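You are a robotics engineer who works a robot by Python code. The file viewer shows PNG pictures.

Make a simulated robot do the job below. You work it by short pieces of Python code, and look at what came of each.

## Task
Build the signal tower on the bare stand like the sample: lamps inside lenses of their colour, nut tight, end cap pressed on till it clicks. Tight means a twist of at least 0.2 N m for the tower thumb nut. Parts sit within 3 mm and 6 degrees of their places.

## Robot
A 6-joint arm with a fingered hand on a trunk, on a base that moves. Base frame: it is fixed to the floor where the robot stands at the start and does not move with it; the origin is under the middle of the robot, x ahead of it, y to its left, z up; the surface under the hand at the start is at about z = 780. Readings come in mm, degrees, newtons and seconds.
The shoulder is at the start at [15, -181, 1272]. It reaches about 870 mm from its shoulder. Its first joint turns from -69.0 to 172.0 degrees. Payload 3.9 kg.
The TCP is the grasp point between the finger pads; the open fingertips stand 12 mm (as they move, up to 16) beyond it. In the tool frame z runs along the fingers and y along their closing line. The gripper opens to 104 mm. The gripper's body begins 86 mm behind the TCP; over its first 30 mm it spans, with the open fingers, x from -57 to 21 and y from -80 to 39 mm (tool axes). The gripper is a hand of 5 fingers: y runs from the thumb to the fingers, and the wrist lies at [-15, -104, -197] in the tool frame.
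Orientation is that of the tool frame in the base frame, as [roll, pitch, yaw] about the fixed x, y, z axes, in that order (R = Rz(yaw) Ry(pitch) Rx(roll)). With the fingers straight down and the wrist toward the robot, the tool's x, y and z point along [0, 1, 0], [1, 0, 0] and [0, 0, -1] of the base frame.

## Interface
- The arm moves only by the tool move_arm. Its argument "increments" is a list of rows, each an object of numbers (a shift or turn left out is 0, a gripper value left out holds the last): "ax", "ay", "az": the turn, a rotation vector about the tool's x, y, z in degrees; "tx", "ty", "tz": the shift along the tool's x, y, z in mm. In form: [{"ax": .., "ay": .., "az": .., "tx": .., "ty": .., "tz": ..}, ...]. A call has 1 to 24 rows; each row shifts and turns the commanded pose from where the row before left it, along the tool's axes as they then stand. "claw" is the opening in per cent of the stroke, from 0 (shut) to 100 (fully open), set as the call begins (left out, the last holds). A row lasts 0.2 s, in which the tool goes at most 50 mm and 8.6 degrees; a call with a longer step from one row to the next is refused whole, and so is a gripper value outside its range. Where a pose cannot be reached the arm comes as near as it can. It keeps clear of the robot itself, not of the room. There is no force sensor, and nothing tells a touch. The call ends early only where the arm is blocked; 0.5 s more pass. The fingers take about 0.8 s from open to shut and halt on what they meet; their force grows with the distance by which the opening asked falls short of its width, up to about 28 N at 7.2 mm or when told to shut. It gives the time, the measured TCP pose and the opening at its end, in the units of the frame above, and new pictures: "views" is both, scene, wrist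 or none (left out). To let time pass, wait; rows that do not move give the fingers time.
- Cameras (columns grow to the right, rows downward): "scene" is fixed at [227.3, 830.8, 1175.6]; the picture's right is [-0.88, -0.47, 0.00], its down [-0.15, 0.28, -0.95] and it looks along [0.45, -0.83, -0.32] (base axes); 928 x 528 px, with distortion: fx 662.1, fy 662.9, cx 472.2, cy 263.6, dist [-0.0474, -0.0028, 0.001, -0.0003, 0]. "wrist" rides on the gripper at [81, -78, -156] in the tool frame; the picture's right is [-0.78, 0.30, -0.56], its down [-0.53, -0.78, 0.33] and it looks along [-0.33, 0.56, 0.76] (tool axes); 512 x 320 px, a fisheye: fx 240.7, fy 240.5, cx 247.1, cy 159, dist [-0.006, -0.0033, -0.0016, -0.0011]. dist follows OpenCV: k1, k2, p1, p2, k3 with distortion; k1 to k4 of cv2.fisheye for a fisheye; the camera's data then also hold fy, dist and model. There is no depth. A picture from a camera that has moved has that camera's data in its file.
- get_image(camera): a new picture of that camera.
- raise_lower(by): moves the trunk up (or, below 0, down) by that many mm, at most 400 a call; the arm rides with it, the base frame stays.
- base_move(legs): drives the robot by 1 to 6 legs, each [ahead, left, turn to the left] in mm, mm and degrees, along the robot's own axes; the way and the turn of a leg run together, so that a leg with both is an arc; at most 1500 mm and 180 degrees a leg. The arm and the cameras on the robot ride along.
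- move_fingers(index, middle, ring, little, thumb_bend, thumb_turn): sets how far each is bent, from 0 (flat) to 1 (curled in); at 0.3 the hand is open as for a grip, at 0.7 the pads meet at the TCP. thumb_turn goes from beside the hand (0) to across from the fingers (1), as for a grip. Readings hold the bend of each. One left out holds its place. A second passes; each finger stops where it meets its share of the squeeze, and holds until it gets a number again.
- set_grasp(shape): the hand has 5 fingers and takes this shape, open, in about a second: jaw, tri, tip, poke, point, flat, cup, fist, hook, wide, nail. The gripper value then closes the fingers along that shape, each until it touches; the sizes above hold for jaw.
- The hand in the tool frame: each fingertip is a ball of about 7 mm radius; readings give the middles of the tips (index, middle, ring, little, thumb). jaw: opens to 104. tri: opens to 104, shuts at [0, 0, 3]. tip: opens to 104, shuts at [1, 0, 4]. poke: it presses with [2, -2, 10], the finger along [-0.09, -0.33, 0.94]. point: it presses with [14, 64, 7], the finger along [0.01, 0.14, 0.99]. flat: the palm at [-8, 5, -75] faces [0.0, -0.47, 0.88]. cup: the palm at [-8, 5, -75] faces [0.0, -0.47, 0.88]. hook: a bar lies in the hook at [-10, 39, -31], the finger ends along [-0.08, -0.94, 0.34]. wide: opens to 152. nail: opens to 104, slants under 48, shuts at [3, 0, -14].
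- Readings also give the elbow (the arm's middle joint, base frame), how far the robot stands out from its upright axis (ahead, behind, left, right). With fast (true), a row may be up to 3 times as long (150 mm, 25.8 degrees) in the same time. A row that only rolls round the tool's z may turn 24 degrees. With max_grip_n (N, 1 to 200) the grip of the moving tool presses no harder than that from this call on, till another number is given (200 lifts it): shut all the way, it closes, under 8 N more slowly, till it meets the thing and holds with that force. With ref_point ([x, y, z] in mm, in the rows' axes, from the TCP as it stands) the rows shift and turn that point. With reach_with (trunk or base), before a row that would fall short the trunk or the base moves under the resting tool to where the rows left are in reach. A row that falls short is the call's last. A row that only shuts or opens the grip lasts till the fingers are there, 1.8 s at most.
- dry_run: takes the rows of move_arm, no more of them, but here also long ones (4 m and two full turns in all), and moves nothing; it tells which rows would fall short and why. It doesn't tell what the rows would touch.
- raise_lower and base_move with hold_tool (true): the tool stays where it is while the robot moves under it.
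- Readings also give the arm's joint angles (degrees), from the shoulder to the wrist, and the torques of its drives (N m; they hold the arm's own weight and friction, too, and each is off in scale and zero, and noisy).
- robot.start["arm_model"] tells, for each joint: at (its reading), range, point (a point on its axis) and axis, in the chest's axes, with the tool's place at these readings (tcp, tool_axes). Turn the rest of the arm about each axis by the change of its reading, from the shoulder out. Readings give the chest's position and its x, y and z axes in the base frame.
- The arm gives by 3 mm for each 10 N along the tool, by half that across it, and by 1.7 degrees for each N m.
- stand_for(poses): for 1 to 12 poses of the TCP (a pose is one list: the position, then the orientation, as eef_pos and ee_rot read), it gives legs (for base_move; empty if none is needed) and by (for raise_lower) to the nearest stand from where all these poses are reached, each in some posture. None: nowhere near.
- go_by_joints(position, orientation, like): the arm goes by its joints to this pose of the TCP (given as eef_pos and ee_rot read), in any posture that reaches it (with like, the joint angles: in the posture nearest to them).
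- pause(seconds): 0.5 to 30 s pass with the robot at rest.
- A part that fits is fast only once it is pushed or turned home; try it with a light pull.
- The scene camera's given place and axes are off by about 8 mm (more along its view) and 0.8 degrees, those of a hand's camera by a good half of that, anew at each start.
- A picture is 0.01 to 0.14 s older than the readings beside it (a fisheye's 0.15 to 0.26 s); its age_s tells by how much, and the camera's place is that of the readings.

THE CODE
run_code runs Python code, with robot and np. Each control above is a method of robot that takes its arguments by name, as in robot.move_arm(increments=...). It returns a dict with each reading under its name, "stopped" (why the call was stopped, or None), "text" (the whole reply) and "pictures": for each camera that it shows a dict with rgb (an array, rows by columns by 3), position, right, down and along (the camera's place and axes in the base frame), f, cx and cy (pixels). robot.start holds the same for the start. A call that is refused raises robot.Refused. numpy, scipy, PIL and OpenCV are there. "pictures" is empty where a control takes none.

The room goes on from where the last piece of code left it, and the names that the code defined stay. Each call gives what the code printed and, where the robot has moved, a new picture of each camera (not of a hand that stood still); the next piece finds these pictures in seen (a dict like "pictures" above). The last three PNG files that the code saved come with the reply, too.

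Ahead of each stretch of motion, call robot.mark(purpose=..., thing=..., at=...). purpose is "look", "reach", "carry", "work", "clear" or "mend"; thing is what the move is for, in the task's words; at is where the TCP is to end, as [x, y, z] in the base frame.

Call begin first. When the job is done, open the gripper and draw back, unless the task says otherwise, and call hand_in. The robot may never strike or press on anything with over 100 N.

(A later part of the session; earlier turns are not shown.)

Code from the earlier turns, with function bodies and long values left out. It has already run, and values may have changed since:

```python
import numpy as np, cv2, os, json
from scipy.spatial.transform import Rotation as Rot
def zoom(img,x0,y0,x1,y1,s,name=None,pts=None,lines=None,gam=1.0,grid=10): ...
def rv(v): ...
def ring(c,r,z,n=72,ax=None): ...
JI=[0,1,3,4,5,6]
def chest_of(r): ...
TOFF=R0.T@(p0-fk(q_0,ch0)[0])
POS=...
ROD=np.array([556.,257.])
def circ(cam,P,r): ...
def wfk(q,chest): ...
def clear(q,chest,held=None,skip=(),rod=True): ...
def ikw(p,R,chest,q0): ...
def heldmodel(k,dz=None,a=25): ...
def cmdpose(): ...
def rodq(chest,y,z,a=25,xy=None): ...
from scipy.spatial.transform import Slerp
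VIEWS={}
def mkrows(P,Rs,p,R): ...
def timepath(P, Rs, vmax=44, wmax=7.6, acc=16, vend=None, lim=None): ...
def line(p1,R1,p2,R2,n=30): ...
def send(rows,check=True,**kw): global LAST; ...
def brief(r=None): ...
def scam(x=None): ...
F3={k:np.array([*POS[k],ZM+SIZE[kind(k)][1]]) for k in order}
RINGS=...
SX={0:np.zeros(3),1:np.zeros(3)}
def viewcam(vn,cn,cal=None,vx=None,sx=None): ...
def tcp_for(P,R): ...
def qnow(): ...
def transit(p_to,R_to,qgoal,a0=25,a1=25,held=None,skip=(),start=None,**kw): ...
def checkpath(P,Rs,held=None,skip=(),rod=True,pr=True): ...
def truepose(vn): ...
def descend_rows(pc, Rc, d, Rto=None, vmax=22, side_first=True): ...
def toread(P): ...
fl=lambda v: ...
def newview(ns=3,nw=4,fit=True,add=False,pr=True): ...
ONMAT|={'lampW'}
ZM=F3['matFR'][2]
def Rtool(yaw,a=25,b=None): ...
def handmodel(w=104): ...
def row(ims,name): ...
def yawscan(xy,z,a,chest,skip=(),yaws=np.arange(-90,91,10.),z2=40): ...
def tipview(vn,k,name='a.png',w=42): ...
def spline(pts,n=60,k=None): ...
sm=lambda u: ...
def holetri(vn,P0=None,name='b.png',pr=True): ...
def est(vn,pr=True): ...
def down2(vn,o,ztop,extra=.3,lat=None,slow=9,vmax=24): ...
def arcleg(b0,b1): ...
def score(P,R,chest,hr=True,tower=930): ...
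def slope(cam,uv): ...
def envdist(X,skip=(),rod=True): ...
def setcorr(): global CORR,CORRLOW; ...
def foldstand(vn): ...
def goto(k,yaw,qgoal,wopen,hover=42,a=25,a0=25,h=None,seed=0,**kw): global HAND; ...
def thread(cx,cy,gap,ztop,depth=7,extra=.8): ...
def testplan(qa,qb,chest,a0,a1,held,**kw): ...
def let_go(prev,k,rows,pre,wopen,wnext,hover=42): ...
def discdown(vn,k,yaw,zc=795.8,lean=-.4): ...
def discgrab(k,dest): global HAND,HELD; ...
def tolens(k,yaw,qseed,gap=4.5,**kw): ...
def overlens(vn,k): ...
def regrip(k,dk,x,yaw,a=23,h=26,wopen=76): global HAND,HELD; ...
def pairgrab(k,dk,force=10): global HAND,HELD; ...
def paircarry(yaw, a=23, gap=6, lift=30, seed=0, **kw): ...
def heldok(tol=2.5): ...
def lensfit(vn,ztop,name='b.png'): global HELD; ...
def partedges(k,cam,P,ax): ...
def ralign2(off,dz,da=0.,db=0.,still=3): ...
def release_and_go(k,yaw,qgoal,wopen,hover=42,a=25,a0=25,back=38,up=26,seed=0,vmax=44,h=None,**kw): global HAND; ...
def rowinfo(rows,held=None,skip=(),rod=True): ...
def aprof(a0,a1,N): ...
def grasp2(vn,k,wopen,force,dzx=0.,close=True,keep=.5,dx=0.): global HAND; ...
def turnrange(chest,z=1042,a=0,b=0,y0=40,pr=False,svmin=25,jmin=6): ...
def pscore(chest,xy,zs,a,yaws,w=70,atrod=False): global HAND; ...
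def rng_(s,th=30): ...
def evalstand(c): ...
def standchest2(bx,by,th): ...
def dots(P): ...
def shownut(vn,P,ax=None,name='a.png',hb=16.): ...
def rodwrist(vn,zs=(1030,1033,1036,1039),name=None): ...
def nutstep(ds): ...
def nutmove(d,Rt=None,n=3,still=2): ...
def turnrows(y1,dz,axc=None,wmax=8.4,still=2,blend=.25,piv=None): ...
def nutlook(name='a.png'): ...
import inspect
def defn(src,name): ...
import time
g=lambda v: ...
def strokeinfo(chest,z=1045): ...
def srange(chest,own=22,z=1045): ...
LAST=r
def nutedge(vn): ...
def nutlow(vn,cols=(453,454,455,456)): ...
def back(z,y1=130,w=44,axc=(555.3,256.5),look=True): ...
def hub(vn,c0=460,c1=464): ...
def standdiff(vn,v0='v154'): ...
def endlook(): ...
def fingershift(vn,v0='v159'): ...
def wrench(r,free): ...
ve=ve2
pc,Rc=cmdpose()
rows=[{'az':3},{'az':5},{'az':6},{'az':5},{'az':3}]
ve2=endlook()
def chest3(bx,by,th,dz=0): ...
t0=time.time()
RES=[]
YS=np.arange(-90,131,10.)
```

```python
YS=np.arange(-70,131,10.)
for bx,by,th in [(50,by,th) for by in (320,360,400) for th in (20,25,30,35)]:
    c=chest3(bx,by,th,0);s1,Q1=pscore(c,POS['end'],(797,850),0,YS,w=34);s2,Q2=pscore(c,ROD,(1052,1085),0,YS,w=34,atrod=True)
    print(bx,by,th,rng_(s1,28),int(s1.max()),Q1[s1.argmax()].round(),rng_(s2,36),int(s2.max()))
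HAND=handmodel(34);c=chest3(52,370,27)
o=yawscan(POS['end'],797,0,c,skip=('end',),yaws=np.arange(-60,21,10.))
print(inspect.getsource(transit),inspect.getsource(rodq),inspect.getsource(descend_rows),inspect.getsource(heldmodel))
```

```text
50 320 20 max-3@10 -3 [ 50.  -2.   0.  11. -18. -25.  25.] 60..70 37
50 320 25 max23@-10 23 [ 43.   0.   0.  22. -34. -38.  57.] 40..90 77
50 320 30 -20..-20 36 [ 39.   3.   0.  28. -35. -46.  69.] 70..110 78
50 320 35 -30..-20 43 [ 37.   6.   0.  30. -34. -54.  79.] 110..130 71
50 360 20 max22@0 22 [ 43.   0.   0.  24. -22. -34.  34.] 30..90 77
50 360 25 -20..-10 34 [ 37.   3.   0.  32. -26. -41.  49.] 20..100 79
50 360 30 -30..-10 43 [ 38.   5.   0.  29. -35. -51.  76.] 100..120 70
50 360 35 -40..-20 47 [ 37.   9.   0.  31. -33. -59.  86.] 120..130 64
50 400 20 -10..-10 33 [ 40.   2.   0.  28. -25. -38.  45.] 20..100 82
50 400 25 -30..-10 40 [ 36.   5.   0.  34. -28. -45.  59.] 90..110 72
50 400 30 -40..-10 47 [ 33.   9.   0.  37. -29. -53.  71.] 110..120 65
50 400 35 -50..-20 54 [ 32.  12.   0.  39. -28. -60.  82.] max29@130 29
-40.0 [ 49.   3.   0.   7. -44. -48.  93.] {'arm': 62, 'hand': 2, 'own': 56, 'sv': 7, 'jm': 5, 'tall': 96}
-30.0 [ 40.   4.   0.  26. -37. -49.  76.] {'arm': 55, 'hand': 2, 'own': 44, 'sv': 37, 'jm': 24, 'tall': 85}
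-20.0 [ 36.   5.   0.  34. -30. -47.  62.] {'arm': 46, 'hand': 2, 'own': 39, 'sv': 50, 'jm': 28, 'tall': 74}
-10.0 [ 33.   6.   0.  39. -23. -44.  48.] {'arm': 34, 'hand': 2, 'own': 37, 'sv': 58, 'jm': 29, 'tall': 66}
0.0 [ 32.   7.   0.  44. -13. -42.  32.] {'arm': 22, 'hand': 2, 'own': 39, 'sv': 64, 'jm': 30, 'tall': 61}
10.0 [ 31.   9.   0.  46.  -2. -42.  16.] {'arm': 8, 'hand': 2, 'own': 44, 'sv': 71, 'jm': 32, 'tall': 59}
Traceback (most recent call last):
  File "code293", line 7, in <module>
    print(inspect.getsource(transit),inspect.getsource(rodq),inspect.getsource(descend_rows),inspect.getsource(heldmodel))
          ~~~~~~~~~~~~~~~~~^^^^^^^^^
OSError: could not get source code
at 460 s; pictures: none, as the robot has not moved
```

```python
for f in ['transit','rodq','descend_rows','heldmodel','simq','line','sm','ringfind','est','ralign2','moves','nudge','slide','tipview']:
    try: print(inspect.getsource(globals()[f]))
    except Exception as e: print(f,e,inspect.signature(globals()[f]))
b0=LAST['robot x, y, heading'];b1=(49,368,25.6)
def ride(P,yaw,ba,bb):
    return np.array([*bb[:2],0])+rv([0,0,bb[2]-ba[2]])@(np.array(P,float)-[*ba[:2],0]),yaw+bb[2]-ba[2]
leg,path=arcleg(b0,b1);print(leg,np.round(path[::2]))
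HAND=handmodel(44);ch=chest_of(LAST)
for zz in (1080,1040,1000,950):
  for off in ((0,0),(0,-30)):
    P,y=ride([737+off[0],328+off[1],zz],-22,b1,b0);q,e=ikw(P,Rtool(y,0),ch,qnow());o=[]
    for b in [b0]+path:
        c=(ride(ch[0],0,b0,b)[0],rv([0,0,b[2]-b0[2]])@ch[1]);tp,tR,da,dh,ds,sv=clear(q,c);o.append((round(da.min()),round(dh.min())))
    print(zz,P.round(),round(y),q.round(),'own',round(ds.min()),o[::2])
```

```text
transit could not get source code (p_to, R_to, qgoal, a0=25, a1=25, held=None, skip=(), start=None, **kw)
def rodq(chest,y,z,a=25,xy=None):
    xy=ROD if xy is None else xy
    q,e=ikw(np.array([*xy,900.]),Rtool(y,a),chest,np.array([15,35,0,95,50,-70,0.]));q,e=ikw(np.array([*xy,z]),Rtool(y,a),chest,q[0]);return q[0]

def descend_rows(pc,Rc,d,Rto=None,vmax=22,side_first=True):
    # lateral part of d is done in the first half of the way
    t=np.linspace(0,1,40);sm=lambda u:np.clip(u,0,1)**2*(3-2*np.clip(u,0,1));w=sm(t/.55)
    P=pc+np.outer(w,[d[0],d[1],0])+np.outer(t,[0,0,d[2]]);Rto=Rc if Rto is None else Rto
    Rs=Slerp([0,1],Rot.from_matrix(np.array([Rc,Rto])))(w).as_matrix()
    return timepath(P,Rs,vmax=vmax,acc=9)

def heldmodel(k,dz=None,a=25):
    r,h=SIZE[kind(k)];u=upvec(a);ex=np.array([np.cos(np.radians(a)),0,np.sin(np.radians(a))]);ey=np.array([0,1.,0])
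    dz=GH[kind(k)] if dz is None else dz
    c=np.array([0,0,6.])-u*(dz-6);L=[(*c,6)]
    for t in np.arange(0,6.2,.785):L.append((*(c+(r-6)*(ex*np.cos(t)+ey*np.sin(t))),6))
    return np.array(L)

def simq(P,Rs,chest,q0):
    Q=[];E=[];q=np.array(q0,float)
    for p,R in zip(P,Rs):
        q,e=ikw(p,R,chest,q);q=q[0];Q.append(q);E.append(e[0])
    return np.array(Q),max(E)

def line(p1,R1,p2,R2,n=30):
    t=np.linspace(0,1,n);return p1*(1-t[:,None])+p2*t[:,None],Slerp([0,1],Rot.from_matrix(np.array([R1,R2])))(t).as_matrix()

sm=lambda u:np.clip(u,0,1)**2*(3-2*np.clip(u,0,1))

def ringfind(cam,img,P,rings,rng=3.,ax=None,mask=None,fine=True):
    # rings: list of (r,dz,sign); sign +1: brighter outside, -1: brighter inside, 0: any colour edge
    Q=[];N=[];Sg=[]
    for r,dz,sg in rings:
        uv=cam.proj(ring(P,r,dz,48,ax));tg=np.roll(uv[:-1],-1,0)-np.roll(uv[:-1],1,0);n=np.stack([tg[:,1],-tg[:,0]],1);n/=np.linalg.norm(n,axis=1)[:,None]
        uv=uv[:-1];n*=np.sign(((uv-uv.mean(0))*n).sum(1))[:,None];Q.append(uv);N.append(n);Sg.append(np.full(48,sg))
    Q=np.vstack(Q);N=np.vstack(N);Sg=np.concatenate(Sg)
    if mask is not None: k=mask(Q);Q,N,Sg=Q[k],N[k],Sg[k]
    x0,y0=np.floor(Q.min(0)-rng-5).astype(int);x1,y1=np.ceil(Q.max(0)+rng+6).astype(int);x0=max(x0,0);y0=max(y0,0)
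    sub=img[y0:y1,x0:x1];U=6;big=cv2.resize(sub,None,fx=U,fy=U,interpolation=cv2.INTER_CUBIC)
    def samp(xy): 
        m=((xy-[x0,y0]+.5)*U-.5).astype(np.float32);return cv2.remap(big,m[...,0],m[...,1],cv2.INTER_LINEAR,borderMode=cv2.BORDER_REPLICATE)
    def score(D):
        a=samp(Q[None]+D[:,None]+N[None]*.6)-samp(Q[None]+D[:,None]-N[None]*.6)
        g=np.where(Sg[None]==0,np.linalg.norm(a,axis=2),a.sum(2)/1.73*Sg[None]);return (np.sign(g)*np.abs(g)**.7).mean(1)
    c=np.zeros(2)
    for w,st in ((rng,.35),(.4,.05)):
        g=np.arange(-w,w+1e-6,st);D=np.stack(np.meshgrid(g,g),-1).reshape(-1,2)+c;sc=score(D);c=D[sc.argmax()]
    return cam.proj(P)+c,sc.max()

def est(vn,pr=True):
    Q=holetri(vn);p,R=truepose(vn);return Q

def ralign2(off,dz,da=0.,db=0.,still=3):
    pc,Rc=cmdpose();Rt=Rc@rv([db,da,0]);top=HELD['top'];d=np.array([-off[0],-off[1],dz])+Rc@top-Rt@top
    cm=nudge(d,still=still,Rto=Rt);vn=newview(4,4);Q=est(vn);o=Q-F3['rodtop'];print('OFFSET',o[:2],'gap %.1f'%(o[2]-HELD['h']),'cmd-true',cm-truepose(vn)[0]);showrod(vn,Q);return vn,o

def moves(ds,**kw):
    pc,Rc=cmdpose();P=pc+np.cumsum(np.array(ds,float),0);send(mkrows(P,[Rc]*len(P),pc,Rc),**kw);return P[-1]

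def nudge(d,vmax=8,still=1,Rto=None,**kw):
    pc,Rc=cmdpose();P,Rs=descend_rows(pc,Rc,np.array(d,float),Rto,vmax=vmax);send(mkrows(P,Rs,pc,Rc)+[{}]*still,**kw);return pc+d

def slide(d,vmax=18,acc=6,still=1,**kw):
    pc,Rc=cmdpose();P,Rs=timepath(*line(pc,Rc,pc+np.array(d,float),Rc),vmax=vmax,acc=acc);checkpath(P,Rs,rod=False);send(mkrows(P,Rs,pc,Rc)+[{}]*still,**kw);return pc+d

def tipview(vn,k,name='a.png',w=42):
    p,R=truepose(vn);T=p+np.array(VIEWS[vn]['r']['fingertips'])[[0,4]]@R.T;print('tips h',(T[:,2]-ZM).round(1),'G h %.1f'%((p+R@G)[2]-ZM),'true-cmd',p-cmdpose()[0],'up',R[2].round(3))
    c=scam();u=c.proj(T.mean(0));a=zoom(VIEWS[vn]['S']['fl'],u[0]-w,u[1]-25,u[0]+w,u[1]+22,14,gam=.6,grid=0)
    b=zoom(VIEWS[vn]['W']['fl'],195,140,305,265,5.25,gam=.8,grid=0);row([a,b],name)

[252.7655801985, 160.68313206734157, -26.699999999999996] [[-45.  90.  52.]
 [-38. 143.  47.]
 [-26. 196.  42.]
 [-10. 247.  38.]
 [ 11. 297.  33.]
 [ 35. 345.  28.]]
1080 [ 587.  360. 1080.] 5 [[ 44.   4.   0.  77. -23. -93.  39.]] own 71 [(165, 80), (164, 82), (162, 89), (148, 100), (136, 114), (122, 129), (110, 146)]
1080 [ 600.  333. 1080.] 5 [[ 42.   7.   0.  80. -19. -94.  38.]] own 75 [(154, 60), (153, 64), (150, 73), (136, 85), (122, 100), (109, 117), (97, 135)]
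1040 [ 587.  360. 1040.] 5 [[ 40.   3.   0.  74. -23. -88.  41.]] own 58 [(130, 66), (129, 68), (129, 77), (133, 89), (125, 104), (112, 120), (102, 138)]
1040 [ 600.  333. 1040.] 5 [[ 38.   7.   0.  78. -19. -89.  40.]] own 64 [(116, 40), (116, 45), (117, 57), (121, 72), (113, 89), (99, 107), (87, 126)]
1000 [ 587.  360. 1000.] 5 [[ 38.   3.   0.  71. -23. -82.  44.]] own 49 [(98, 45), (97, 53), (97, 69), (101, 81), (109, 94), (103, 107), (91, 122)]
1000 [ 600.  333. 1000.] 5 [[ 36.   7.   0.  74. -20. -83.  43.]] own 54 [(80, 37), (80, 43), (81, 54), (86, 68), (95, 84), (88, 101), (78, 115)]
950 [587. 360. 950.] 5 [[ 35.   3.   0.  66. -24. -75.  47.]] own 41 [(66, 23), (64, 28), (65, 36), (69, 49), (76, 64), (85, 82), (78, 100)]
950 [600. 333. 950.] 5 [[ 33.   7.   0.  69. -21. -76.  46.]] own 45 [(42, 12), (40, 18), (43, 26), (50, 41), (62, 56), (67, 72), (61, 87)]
at 460 s; pictures: none, as the robot has not moved
```

```python
HELD=None;HAND=handmodel(44);pc,Rc=cmdpose();pt=np.array([589,354,1072.]);Rt=Rtool(5,0)
t=np.linspace(0,1,80);P=pc+np.outer(sm((t-.15)/.85),[*(pt-pc)[:2],0])+np.outer(np.sin(np.minimum(t/.55,1)*np.pi/2),[0,0,pt[2]-pc[2]])
Rs=Slerp([0,1],Rot.from_matrix([Rc,Rt]))(sm((t-.15)/.85)).as_matrix();P,Rs=timepath(P,Rs,vmax=36,acc=12);rows=mkrows(P,Rs,pc,Rc);rowinfo(rows)
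assert robot.dry_run(increments=rows)['text'].startswith('every row')
robot.mark(purpose='clear',thing='tower thumb nut',at=fl(pt))
send([{}],check=False,claw=44/1.04,max_grip_n=10);brief()
send(rows,check=False);brief()
print(ONMAT,F3['end'],RINGS.get('end'),ZM)
```

```text
rows 6 ikerr 0.2 {'arm': 131, 'hand': 12, 'own': 40, 'sv': 100, 'jm': 11, 'L': 110, 'turn': 17} max dq [4. 1. 0. 6. 1. 4. 3.]
[ 554.  258. 1051.] -12 [  29.    8.    0.   95.  -26. -104.   51.] arm 131(18) hand 12(23) sv 100
[ 558.  269. 1066.] -10 [  32.    8.    0.   94.  -26. -104.   48.] arm 143(18) hand 21(39) sv 101
[ 568.  297. 1072.] -5 [  36.    6.    0.   89.  -25. -101.   45.] arm 148(18) hand 36(39) sv 105
[ 579.  326. 1072.] 0 [ 39.   5.   0.  83. -24. -96.  42.] arm 150(18) hand 50(39) sv 107
[ 586.  345. 1072.] 3 [ 41.   5.   0.  79. -23. -93.  40.] arm 153(18) hand 63(39) sv 106
[ 589.  354. 1072.] 5 [ 42.   4.   0.  77. -22. -92.  39.] arm 154(18) hand 70(39) sv 105
t 461.0 p [ 555.4  258.5 1041.8] yaw -12.0 up [ 0.  0. -1.] w 45.2 tips [-0.5, 28.7, 3.7] [-0.1, -29.9, 2.6] q [27.7, 8.0, 0.0, 95.3, -25.7, -102.7, 51.4] tq [14.15, 2.87, -1.2, 6.39, -1.08, 0.44, 0.01]
t 462.6 p [ 589.2  352.1 1071.5] yaw 5.1 up [-0.  0. -1.] w 44.5 tips [-0.5, 28.7, 3.7] [-0.1, -29.9, 2.6] q [41.4, 4.6, 0.0, 78.9, -22.0, -92.4, 38.5] tq [17.01, 1.56, -0.96, 6.72, -0.97, 0.59, 0.07]
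{'end'} [735.71 328.23 802.48] None 787.2973393066989
at 463 s; pictures: scene, wrist
```

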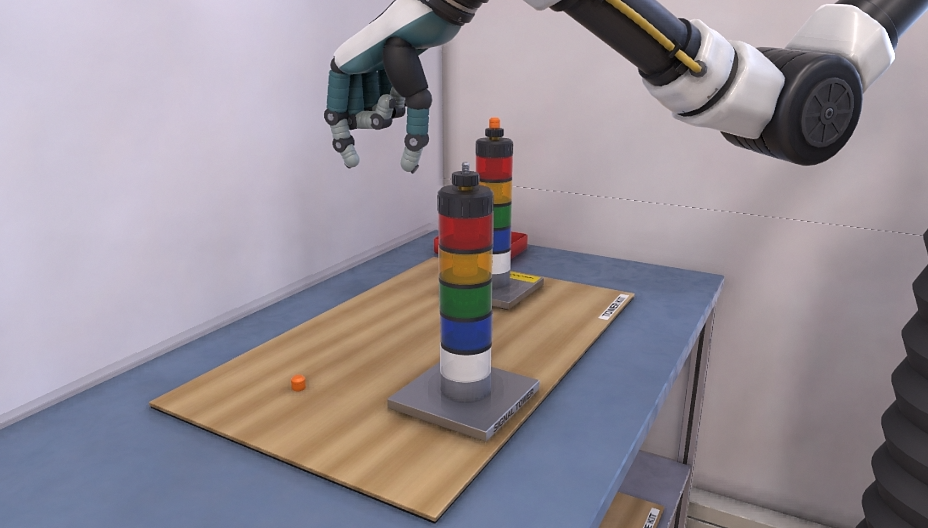

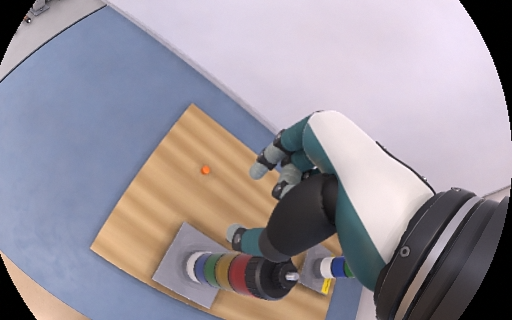

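```python
vn=newview(8,4);VNUT=vn;print('hub',hub(vn),'stand',standdiff(vn,'v146'))
leg,path=arcleg(LAST['robot x, y, heading'],(47,368,25.6));print(leg)
robot.mark(purpose='reach',thing='end cap',at=[737,322,1072])
r=robot.base_move(legs=[leg]);LAST=r;print(r['stopped'],r['robot x, y, heading'],r['chest position']);brief()
SX[7]=SX[6].copy();STAND_NOW=7;vn=newview(6,6);foldstand(vn)
print(truepose(vn)[0],cmdpose()[0])
c=viewcam(vn,'W');u=c.proj(F3['end']);s=scam();us=s.proj(F3['end'])
L=lambda c:dots(c.proj(ring(F3['end'],7.7,-2)))+dots(c.proj(ring(F3['end'],7.7,-15)))
row([zoom(VIEWS[vn]['W']['fl'],u[0]-20,u[1]-20,u[0]+20,u[1]+20,16,lines=L(c)),zoom(VIEWS[vn]['S']['fl'],us[0]-16,us[1]-10,us[0]+16,us[1]+22,20,lines=L(s))],'a.png')
```

```text
v167 VX [-0.73 -5.05 -0.14 -0.09  0.04 -0.14] stc2(-0.1,-1.2) stc3(-0.1,-0.1) stc4(0.5,-0.6) matFL(-0.5,1.0)
hub 188.12082994304313 stand [-0.57 -0.04 -0.11  0.1  -0.3   0.5 ]
[251.1960272427878, 161.95186472106025, -26.699999999999996]
None [43.6, 365.3, 25.7] [21.1, 353.1, 1347.4]
t 465.4 p [ 730.7  321.  1071.4] yaw -21.5 up [ 0.  0. -1.] w 44.5 tips [-0.5, 28.7, 3.7] [-0.1, -29.9, 2.6] q [41.3, 4.6, 0.0, 78.9, -22.0, -92.2, 38.6] tq [16.66, 2.24, -1.21, 6.93, -1.0, 0.41, 0.01]
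v168 VX [ 0.23 -0.83  0.46 -0.06 -0.03 -0.05] stc1(-0.0,-0.1) stc2(0.1,-0.2) matBL(-0.9,0.4)
v168 VX [ 0.17 -0.18  0.32 -0.01 -0.03 -0.05] stc1(0.0,-0.1) stc2(0.2,-0.2) matBL(-0.6,0.4)
v168 VX [ 0.04 -0.09  0.28 -0.   -0.02 -0.06] stc1(0.1,-0.1) stc2(0.2,-0.3) matBL(-0.6,0.4)
SX [-1.13 -2.38  0.07] [ 0.51  1.89 -0.  ]
[ 728.67  319.52 1071.42] [ 729.69  320.96 1071.82]
at 465 s; pictures: scene, wrist, a.png
```

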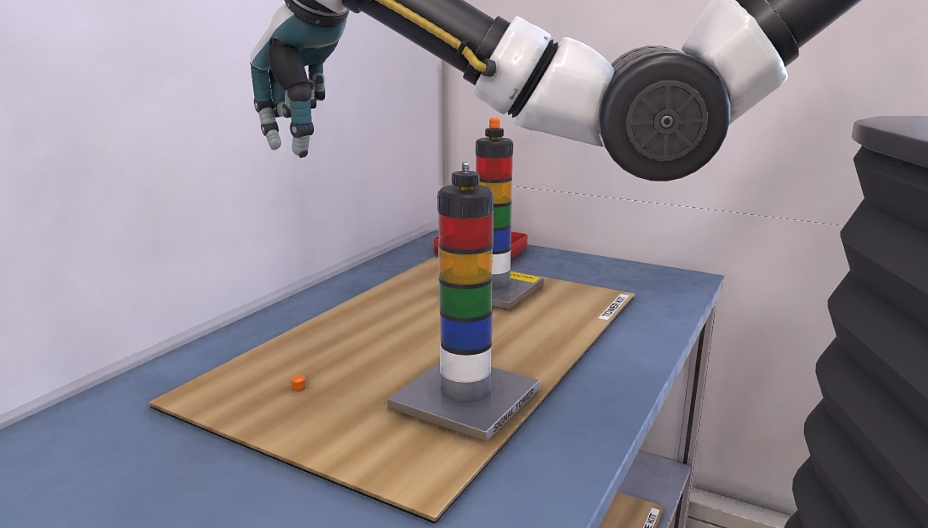

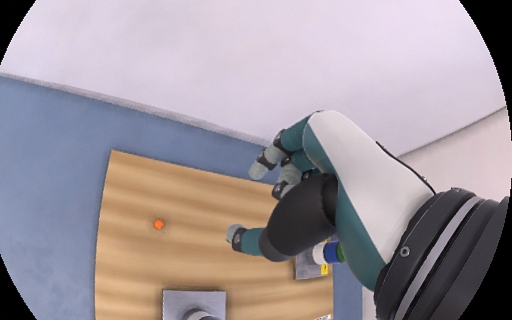

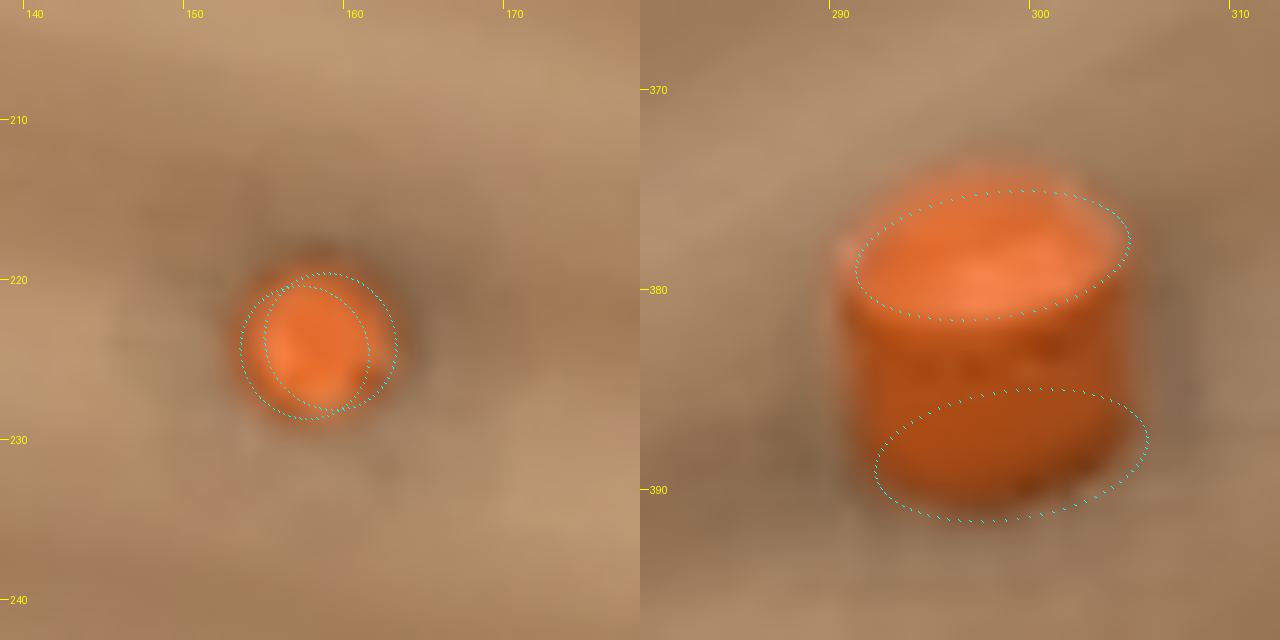

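```python
print(standdiff(vn,'v146'),standdiff(vn,'v154'))
HAND=handmodel(34);ch=chest_of(LAST)
o=yawscan(POS['end'],797,0,ch,skip=('end',),yaws=np.arange(-30,-9,4.))
pc,Rc=cmdpose();Rg=Rtool(-21,0);pre=tcp_for(toread([736.0,328.3,ZM+9+30]),Rg)
P,Rs=timepath(*line(pc,Rc,pre,Rg,60),vmax=44,acc=12);rows=mkrows(P,Rs,pc,Rc)+[{}]*3;rowinfo(rows,skip=('end',));print(robot.dry_run(increments=rows)['text'][:200])
```

```text
[-0.75 -0.01 -0.12  0.08 -0.14  0.36] [-0.72  0.    0.06 -0.    0.36 -0.08]
-30.0 [ 47.   3.   0.  12. -42. -44.  81.] {'arm': 54, 'hand': 2, 'own': 54, 'sv': 14, 'jm': 10, 'tall': 84}
-26.0 [ 44.   3.   0.  19. -38. -44.  74.] {'arm': 52, 'hand': 2, 'own': 50, 'sv': 26, 'jm': 17, 'tall': 80}
-22.0 [ 42.   3.   0.  24. -35. -43.  67.] {'arm': 49, 'hand': 2, 'own': 47, 'sv': 33, 'jm': 22, 'tall': 76}
-18.0 [ 40.   4.   0.  27. -32. -43.  61.] {'arm': 45, 'hand': 2, 'own': 44, 'sv': 39, 'jm': 25, 'tall': 72}
-14.0 [ 39.   4.   0.  30. -28. -42.  55.] {'arm': 40, 'hand': 2, 'own': 43, 'sv': 43, 'jm': 27, 'tall': 69}
-10.0 [ 38.   5.   0.  32. -25. -41.  49.] {'arm': 34, 'hand': 2, 'own': 42, 'sv': 47, 'jm': 28, 'tall': 66}
rows 12 ikerr 0.1 {'arm': 49, 'hand': 32, 'own': 40, 'sv': 57, 'jm': 24, 'L': 232, 'turn': 1} max dq [2. 0. 0. 8. 2. 7. 3.]
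[ 730.  321. 1062.] -22 [ 41.   5.   0.  78. -22. -91.  39.] arm 105(8) hand 135(39) sv 105
[ 731.  322. 1042.] -21 [ 40.   5.   0.  76. -22. -88.  40.] arm 100(9) hand 133(39) sv 104
[ 732.  323. 1011.] -21 [ 38.   4.   0.  73. -22. -84.  42.] arm 92(9) hand 124(11) sv 103
[733. 324. 971.] -21 [ 36.   4.   0.  69. -23. -78.  45.] arm 84(11) hand 103(11) sv 99
[735. 326. 930.] -21 [ 35.   4.   0.  63. -24. -71.  48.] arm 68(12) hand 87(14) sv 92
[736. 327. 891.] -21 [ 35.   4.   0.  55. -25. -64.  51.] arm 56(12) hand 74(14) sv 82
[737. 328. 860.] -21 [ 36.   3.   0.  47. -27. -58.  55.] arm 51(12) hand 61(39) sv 71
[738. 329. 840.] -21 [ 37.   3.   0.  41. -28. -54.  57.] arm 49(12) hand 41(39) sv 62
[738. 329. 830.] -21 [ 38.   3.   0.  38. -29. -52.  59.] arm 49(12) hand 31(23) sv 56
every row is in reach
fingertips at the last pose, as now bent (base frame): [[765.0, 318.0, 826.0], [732.0, 323.0, 877.0], [723.0, 308.0, 885.0], [717.0, 297.0, 892.0], [710.0, 339.0, 827.0]]
at 465 s; pictures: scene, wrist
```

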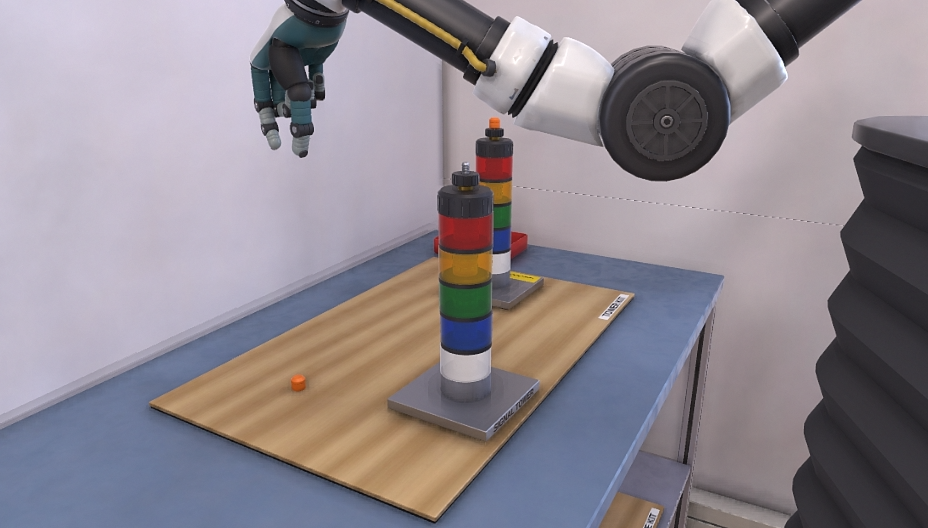

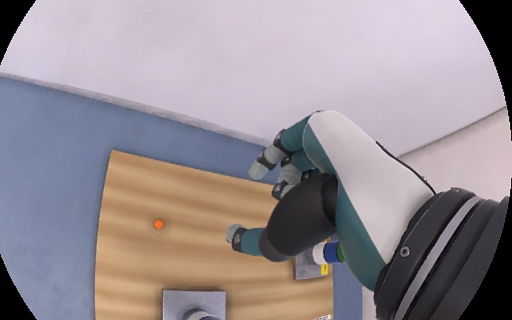

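```python
Rg=Rtool(-19.5,0);pre=tcp_for(toread([736.0,328.3,ZM+9+30]),Rg)
P,Rs=timepath(*line(pc,Rc,pre,Rg,60),vmax=44,acc=12);rows=mkrows(P,Rs,pc,Rc)+[{}]*3
robot.mark(purpose='reach',thing='end cap',at=fl(pre-[0,0,30]))
send(rows,claw=32/1.04);brief()
vn=newview(6,6);print(truepose(vn)[0],cmdpose()[0])
def showend(vn,P,name='a.png',ax=None,extra=None):
    c=viewcam(vn,'W');u=c.proj(P);s=scam();us=s.proj(P);L=lambda c:sum([dots(c.proj(ring(P,r,dz,ax=ax))) for r,dz in ((6,0),(7.8,-2),(7.8,-15))],[])+(extra(c) if extra else [])
    row([zoom(VIEWS[vn]['W']['fl'],u[0]-32,u[1]-30,u[0]+28,u[1]+30,13,lines=L(c),gam=.8),zoom(VIEWS[vn]['S']['fl'],us[0]-30,us[1]-22,us[0]+30,us[1]+38,13,lines=L(s),gam=.8)],name)
showend(vn,F3['end'])
```

```text
t 468.6 p [739.1 327.8 829.1] yaw -19.8 up [ 0. -0. -1.] w 34.5 tips [1.1, 22.7, 3.8] [-0.7, -24.4, 2.7] q [36.7, 3.7, 0.0, 39.0, -28.4, -51.1, 57.3] tq [17.21, 2.39, -1.13, 6.71, -0.99, 0.34, 0.04]
v169 VX [-0.26  1.97 -0.2   0.03  0.02  0.03] matBL(0.2,0.0)
[738.19 327.26 829.57] [738.23 329.14 829.94]
at 469 s; pictures: scene, wrist, a.png
```

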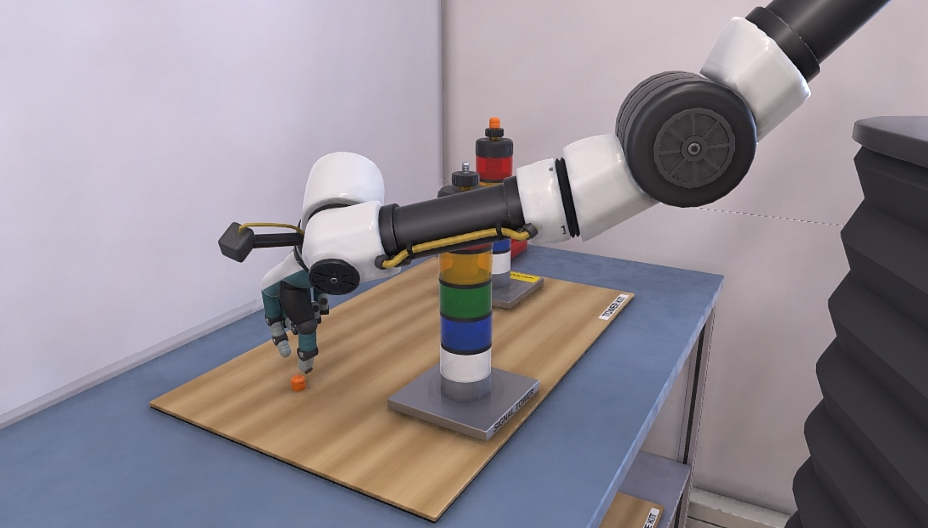

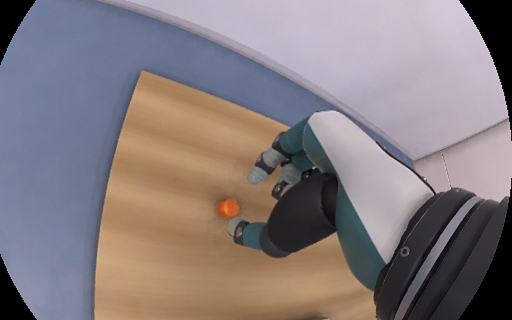

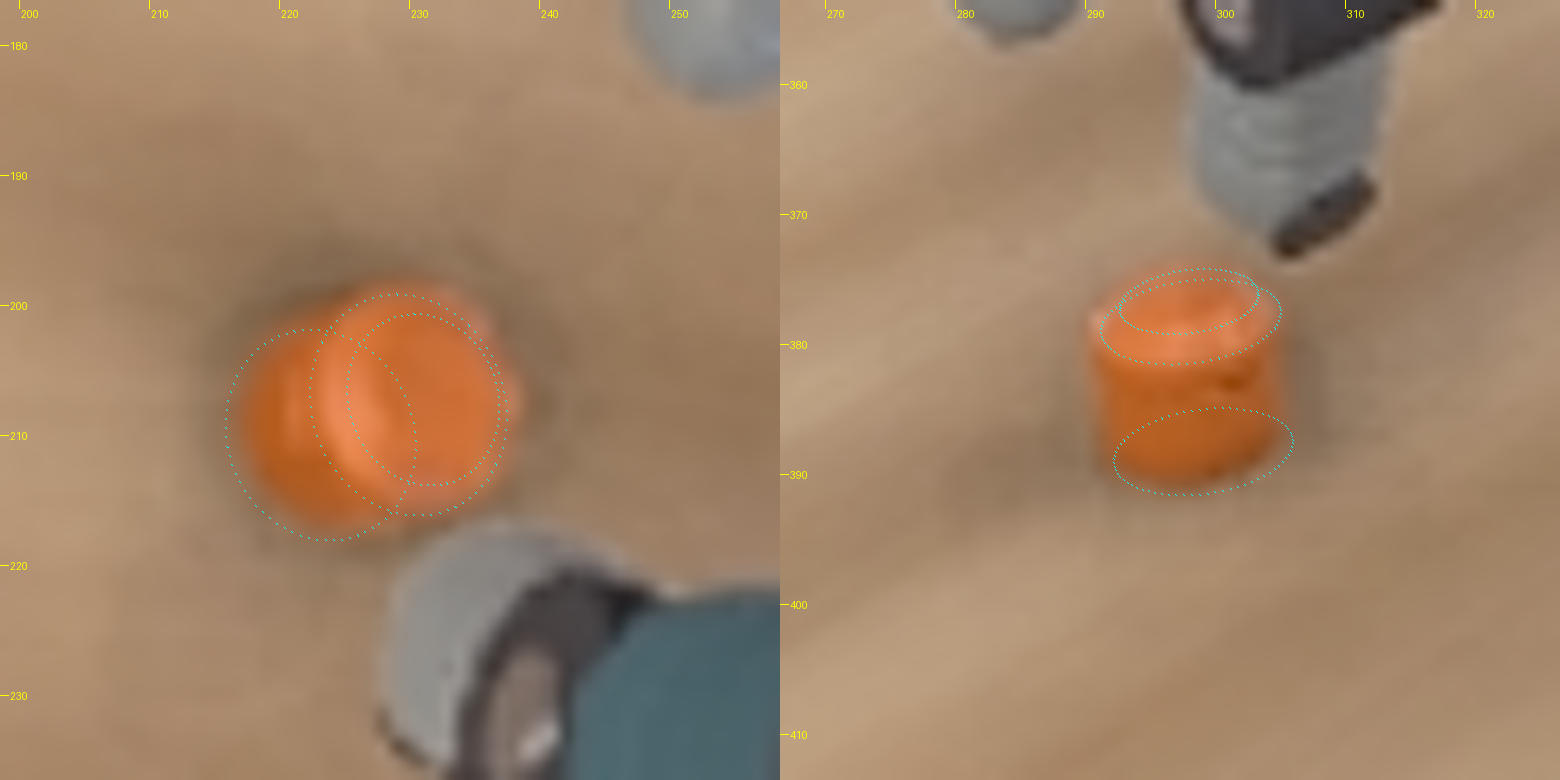

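```python
defn('''def capmask(c,P,ax,prof,x0,y0,w,h,U=8,blur=.8):
    uv=np.vstack([c.proj(ring(P,r,dz,36,ax)) for r,dz in prof]);pts=((uv-[x0,y0]+.5)*U-.5).astype(np.float32);hull=cv2.convexHull(pts)
    m=np.zeros((h*U,w*U),np.uint8);cv2.fillConvexPoly(m,np.round(hull*16).astype(np.int32),255,cv2.LINE_AA,4)
    m=cv2.resize(m.astype(np.float32)/255,(w,h),interpolation=cv2.INTER_AREA);return cv2.GaussianBlur(m,(0,0),blur)
def capprof(r,h,ch=2.5): return [(r-ch,0),(r-ch*.3,-ch*.3),(r,-ch),(r-.2,-h)]
def orange(f): return (f[...,0]-f[...,1])/(f.sum(2)+30)
def capfit(vn,P0,r=8.,h=15.,free='xy',cams='SW',t0=(0,0),ign=None,pr=True,tprior=4.):
    D=[]
    for cn in cams:
        c=viewcam(vn,cn);u=c.proj(np.array(P0)-[0,0,h/2]);x0,y0=int(u[0])-20,int(u[1])-20;f=VIEWS[vn][cn]['fl'][y0:y0+41,x0:x0+41];o=orange(f)
        m=capmask(c,np.array(P0),axm(np.array(t0,float)),capprof(r,h),x0,y0,41,41);near=cv2.dilate((m>.5).astype(np.uint8),np.ones((7,7),np.uint8))>0
        ok=near&(ign(cn,f,x0,y0) if ign else cv2.erode((o>.04).astype(np.uint8),np.ones((3,3),np.uint8))>0);D.append((c,x0,y0,o,ok))
    v0=dict(zip('xyzrhab',[*P0,r,h,*t0]))
    def un(x): v=dict(v0);v.update({k:v0[k]+d for k,d in zip(free,x)});return v
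    def res(x):
        v=un(x);out=[]
        if 'h' in free and 'z' not in free:v['z']=v0['z']+v['h']-v0['h']
        for c,x0,y0,o,ok in D:
            m=capmask(c,np.array([v['x'],v['y'],v['z']]),axm(np.array([v['a'],v['b']],float)),capprof(v['r'],v['h']),x0,y0,41,41)[ok];A=np.c_[m,np.ones(len(m))];k=np.linalg.lstsq(A,o[ok],rcond=None)[0];out.append((A@k-o[ok])/max(k[0],.05))
        return np.sum(np.concatenate(out)**2)+.3*(v['a']**2+v['b']**2)/tprior**2
    n=len(free);x=np.zeros(n)
    for s in (.8,.3):x=minimize(res,x,method='Nelder-Mead',options=dict(initial_simplex=x+np.vstack([np.zeros(n),np.diag([s*(3 if k in 'ab' else 1) for k in free])]),xatol=.02,fatol=1e-3)).x
    v=un(x)
    if 'h' in free and 'z' not in free:v['z']=v0['z']+v['h']-v0['h']
    if pr:print(vn,cams,{k:round(float(a),2) for k,a in v.items()},'res %.1f'%res(x))
    return v
''','capfit')
P0=np.array([*F3['end'][:2],ZM+15])
for cams in ('W','S'):capfit(vn,P0,free='xyrh',cams=cams)
for cams in ('W','S'):capfit(vn,P0,free='xy',cams=cams)
v=capfit(vn,P0,free='xyzrh')
for vv in ('v165','v166','v167','v168'):capfit(vv,P0,free='xy',cams='W')
p,R=truepose(vn);s=scam();T=p+np.array([[.4,22.9,3.9],[0,-24.5,2.9]])@R.T
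zoom(VIEWS[vn]['S']['fl'],265,330,330,398,12,'a.png',lines=[circ(s,T[0],7),circ(s,T[1],8)],gam=.8)
```

```text
v169 W {'x': 736.75, 'y': 327.14, 'z': 800.62, 'r': 8.05, 'h': 13.33, 'a': 0.0, 'b': 0.0} res 3.7
v169 S {'x': 737.88, 'y': 327.18, 'z': 800.67, 'r': 7.85, 'h': 13.38, 'a': 0.0, 'b': 0.0} res 3.2
v169 W {'x': 736.54, 'y': 327.61, 'z': 802.3, 'r': 8.0, 'h': 15.0, 'a': 0.0, 'b': 0.0} res 5.0
v169 S {'x': 737.0, 'y': 328.07, 'z': 802.3, 'r': 8.0, 'h': 15.0, 'a': 0.0, 'b': 0.0} res 6.0
v169 SW {'x': 736.63, 'y': 327.91, 'z': 801.54, 'r': 7.92, 'h': 13.33, 'a': 0.0, 'b': 0.0} res 8.8
v165 W {'x': 736.61, 'y': 329.04, 'z': 802.3, 'r': 8.0, 'h': 15.0, 'a': 0.0, 'b': 0.0} res 0.9
v166 W {'x': 736.99, 'y': 328.13, 'z': 802.3, 'r': 8.0, 'h': 15.0, 'a': 0.0, 'b': 0.0} res 0.8
v167 W {'x': 737.49, 'y': 333.63, 'z': 802.3, 'r': 8.0, 'h': 15.0, 'a': 0.0, 'b': 0.0} res 0.9
v168 W {'x': 736.22, 'y': 328.76, 'z': 802.3, 'r': 8.0, 'h': 15.0, 'a': 0.0, 'b': 0.0} res 0.6
at 469 s; pictures: a.png
```

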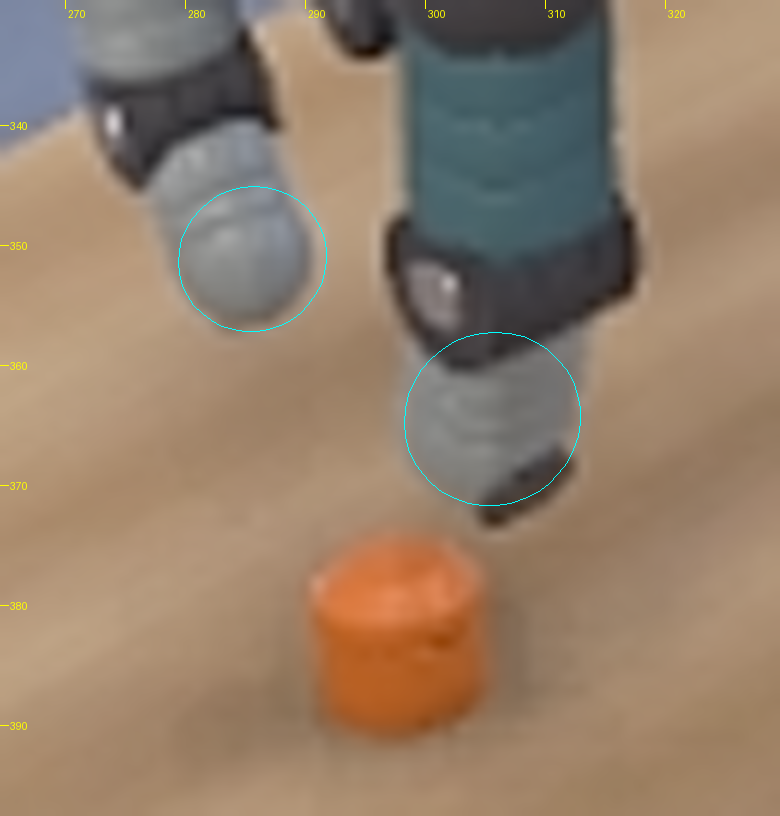

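```python
EP=np.array([736.7,327.8,ZM+14.5]);p,R=truepose(vn);d=tcp_for([*EP[:2],ZM+9.7],R)-p;print(d)
pc,Rc=cmdpose();Pp,Rs=descend_rows(pc,Rc,d,vmax=14);checkpath(Pp,Rs,skip=('end',))
send(mkrows(Pp,Rs,pc,Rc)+[{}]*2);brief();vn=newview(6,6)
p,R=truepose(vn);v=capfit(vn,EP,h=14.5,free='xy',cams='W');print('cap in tool',R.T@(np.array([v['x'],v['y'],v['z']])-p),R.T@(EP-p))
T=p+np.array([[.4,22.9,3.9],[0,-24.5,2.9]])@R.T;print('tips h',T[:,2]-ZM)
showend(vn,EP,extra=lambda c:[circ(c,T[0],7),circ(c,T[1],8)])
```

```text
[ -0.49  -0.25 -28.87]
rows 3 ikerr 0.0 {'arm': 46, 'hand': 3, 'own': 50, 'sv': 36, 'jm': 24, 'L': 21, 'turn': 0} max dq [1. 0. 0. 6. 2. 4. 3.]
t 469.8 p [739.2 328.2 800.1] yaw -19.8 up [ 0. -0. -1.] w 34.5 tips [1.1, 22.7, 3.8] [-0.7, -24.4, 2.7] q [40.3, 3.6, 0.0, 26.2, -33.0, -43.1, 63.6] tq [17.46, 1.52, -1.11, 6.47, -1.05, 0.3, 0.08]
v170 VX [ 0.94  1.73  1.01  0.03 -0.05  0.03] matBL(0.1,0.3)
v170 W {'x': 735.79, 'y': 327.23, 'z': 801.8, 'r': 8.0, 'h': 14.5, 'a': 0.0, 'b': 0.0} res 12.1
cap in tool [-2.25 -2.49  0.23] [-1.41 -1.83  0.23]
tips h [10.8  11.85]
at 470 s; pictures: scene, wrist, a.png
```

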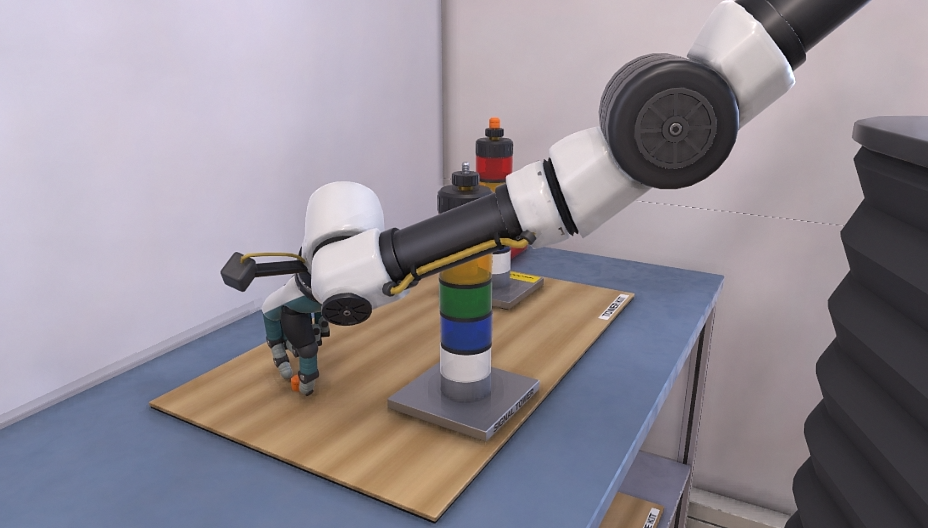

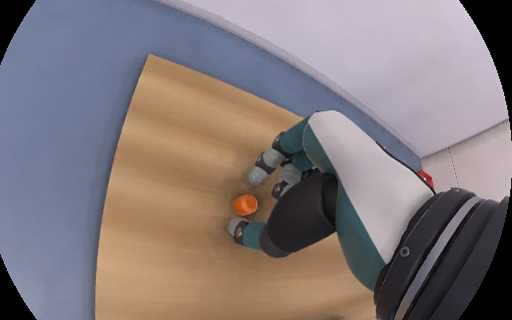

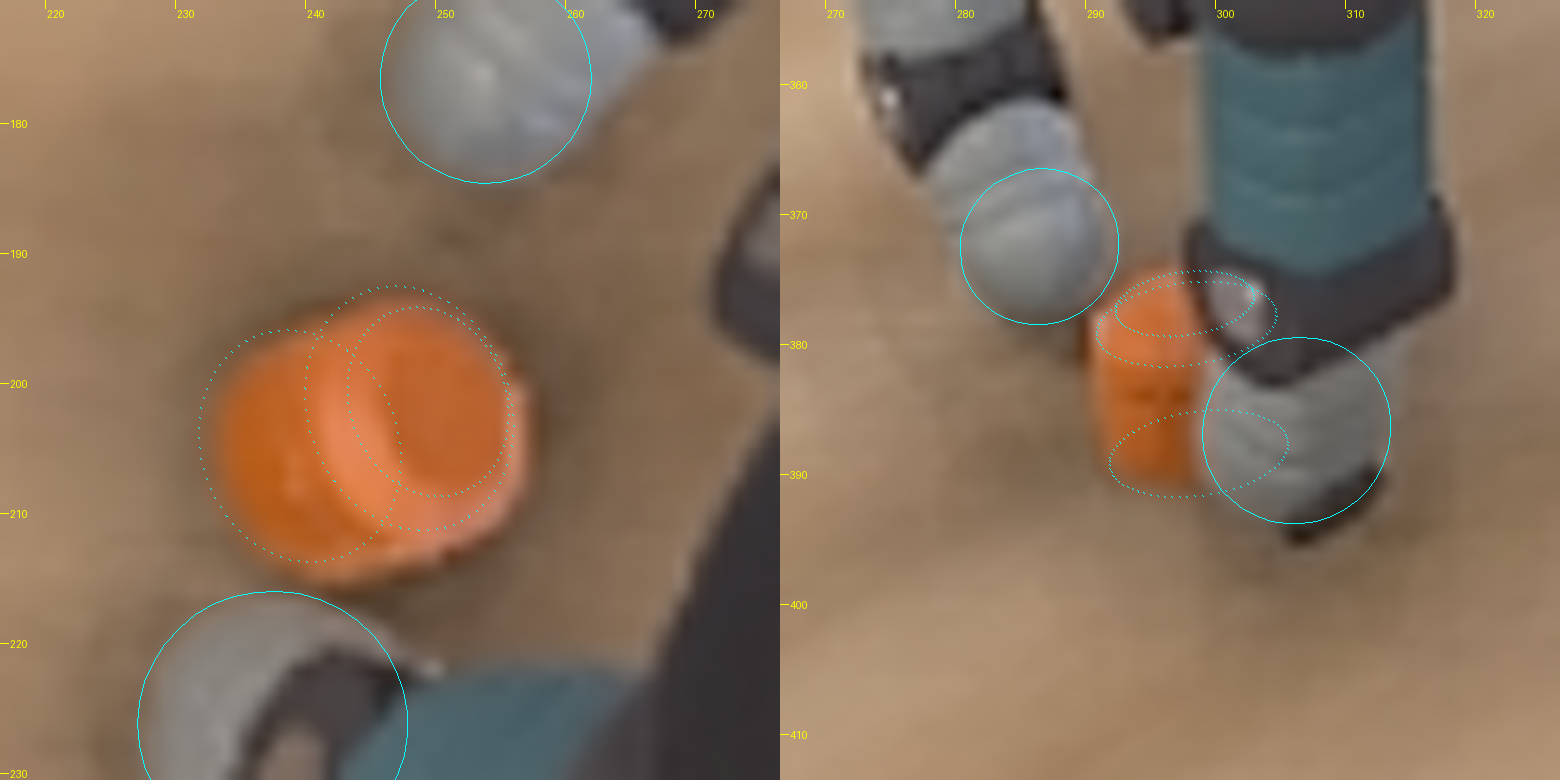

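```python
send([{'tx':-.8,'ty':-.3,'tz':.5},{'tx':-.7,'ty':-.3,'tz':.5},{},{}]);brief();vn=newview(6,6)
def capintool(vn,P=None,h=14.5):
    p,R=truepose(vn);P=EP if P is None else P;v=capfit(vn,P,h=h,free='xy',cams='W',pr=False);return R.T@(np.array([v['x'],v['y'],v['z']])-p)
p,R=truepose(vn);print('cap in tool',capintool(vn),R.T@(EP-p))
T=p+np.array([[.4,22.9,3.9],[0,-24.5,2.9]])@R.T;print('tips h',T[:,2]-ZM)
a=VIEWS[vn]['S']['fl'].mean(2).astype(np.float32);b=VIEWS['v170']['S']['fl'].mean(2).astype(np.float32)
for sl in (np.s_[335:372,262:320],np.s_[290:345,255:335]):
    W=np.eye(2,3,dtype=np.float32);_,W=cv2.findTransformECC(b[sl].copy(),a[sl].copy(),W,cv2.MOTION_TRANSLATION);print(W[:,2])
showend(vn,EP,extra=lambda c:[circ(c,T[0],7),circ(c,T[1],8)])
```

```text
t 470.6 p [737.8 326.2 801.1] yaw -19.8 up [ 0. -0. -1.] w 34.5 tips [1.1, 22.7, 3.8] [-0.7, -24.4, 2.7] q [39.7, 3.7, 0.0, 27.2, -32.6, -43.5, 63.2] tq [16.77, 1.88, -0.83, 5.93, -1.1, 0.36, 0.12]
v171 VX [ 0.51  1.96  0.56  0.03 -0.03  0.03] matBL(0.1,0.2)
cap in tool [-0.23 -1.89 -0.7 ] [ 0.54 -1.23 -0.7 ]
tips h [ 9.87 10.92]
[1.65 0.23]
[1.5  0.45]
at 471 s; pictures: scene, wrist, a.png
```

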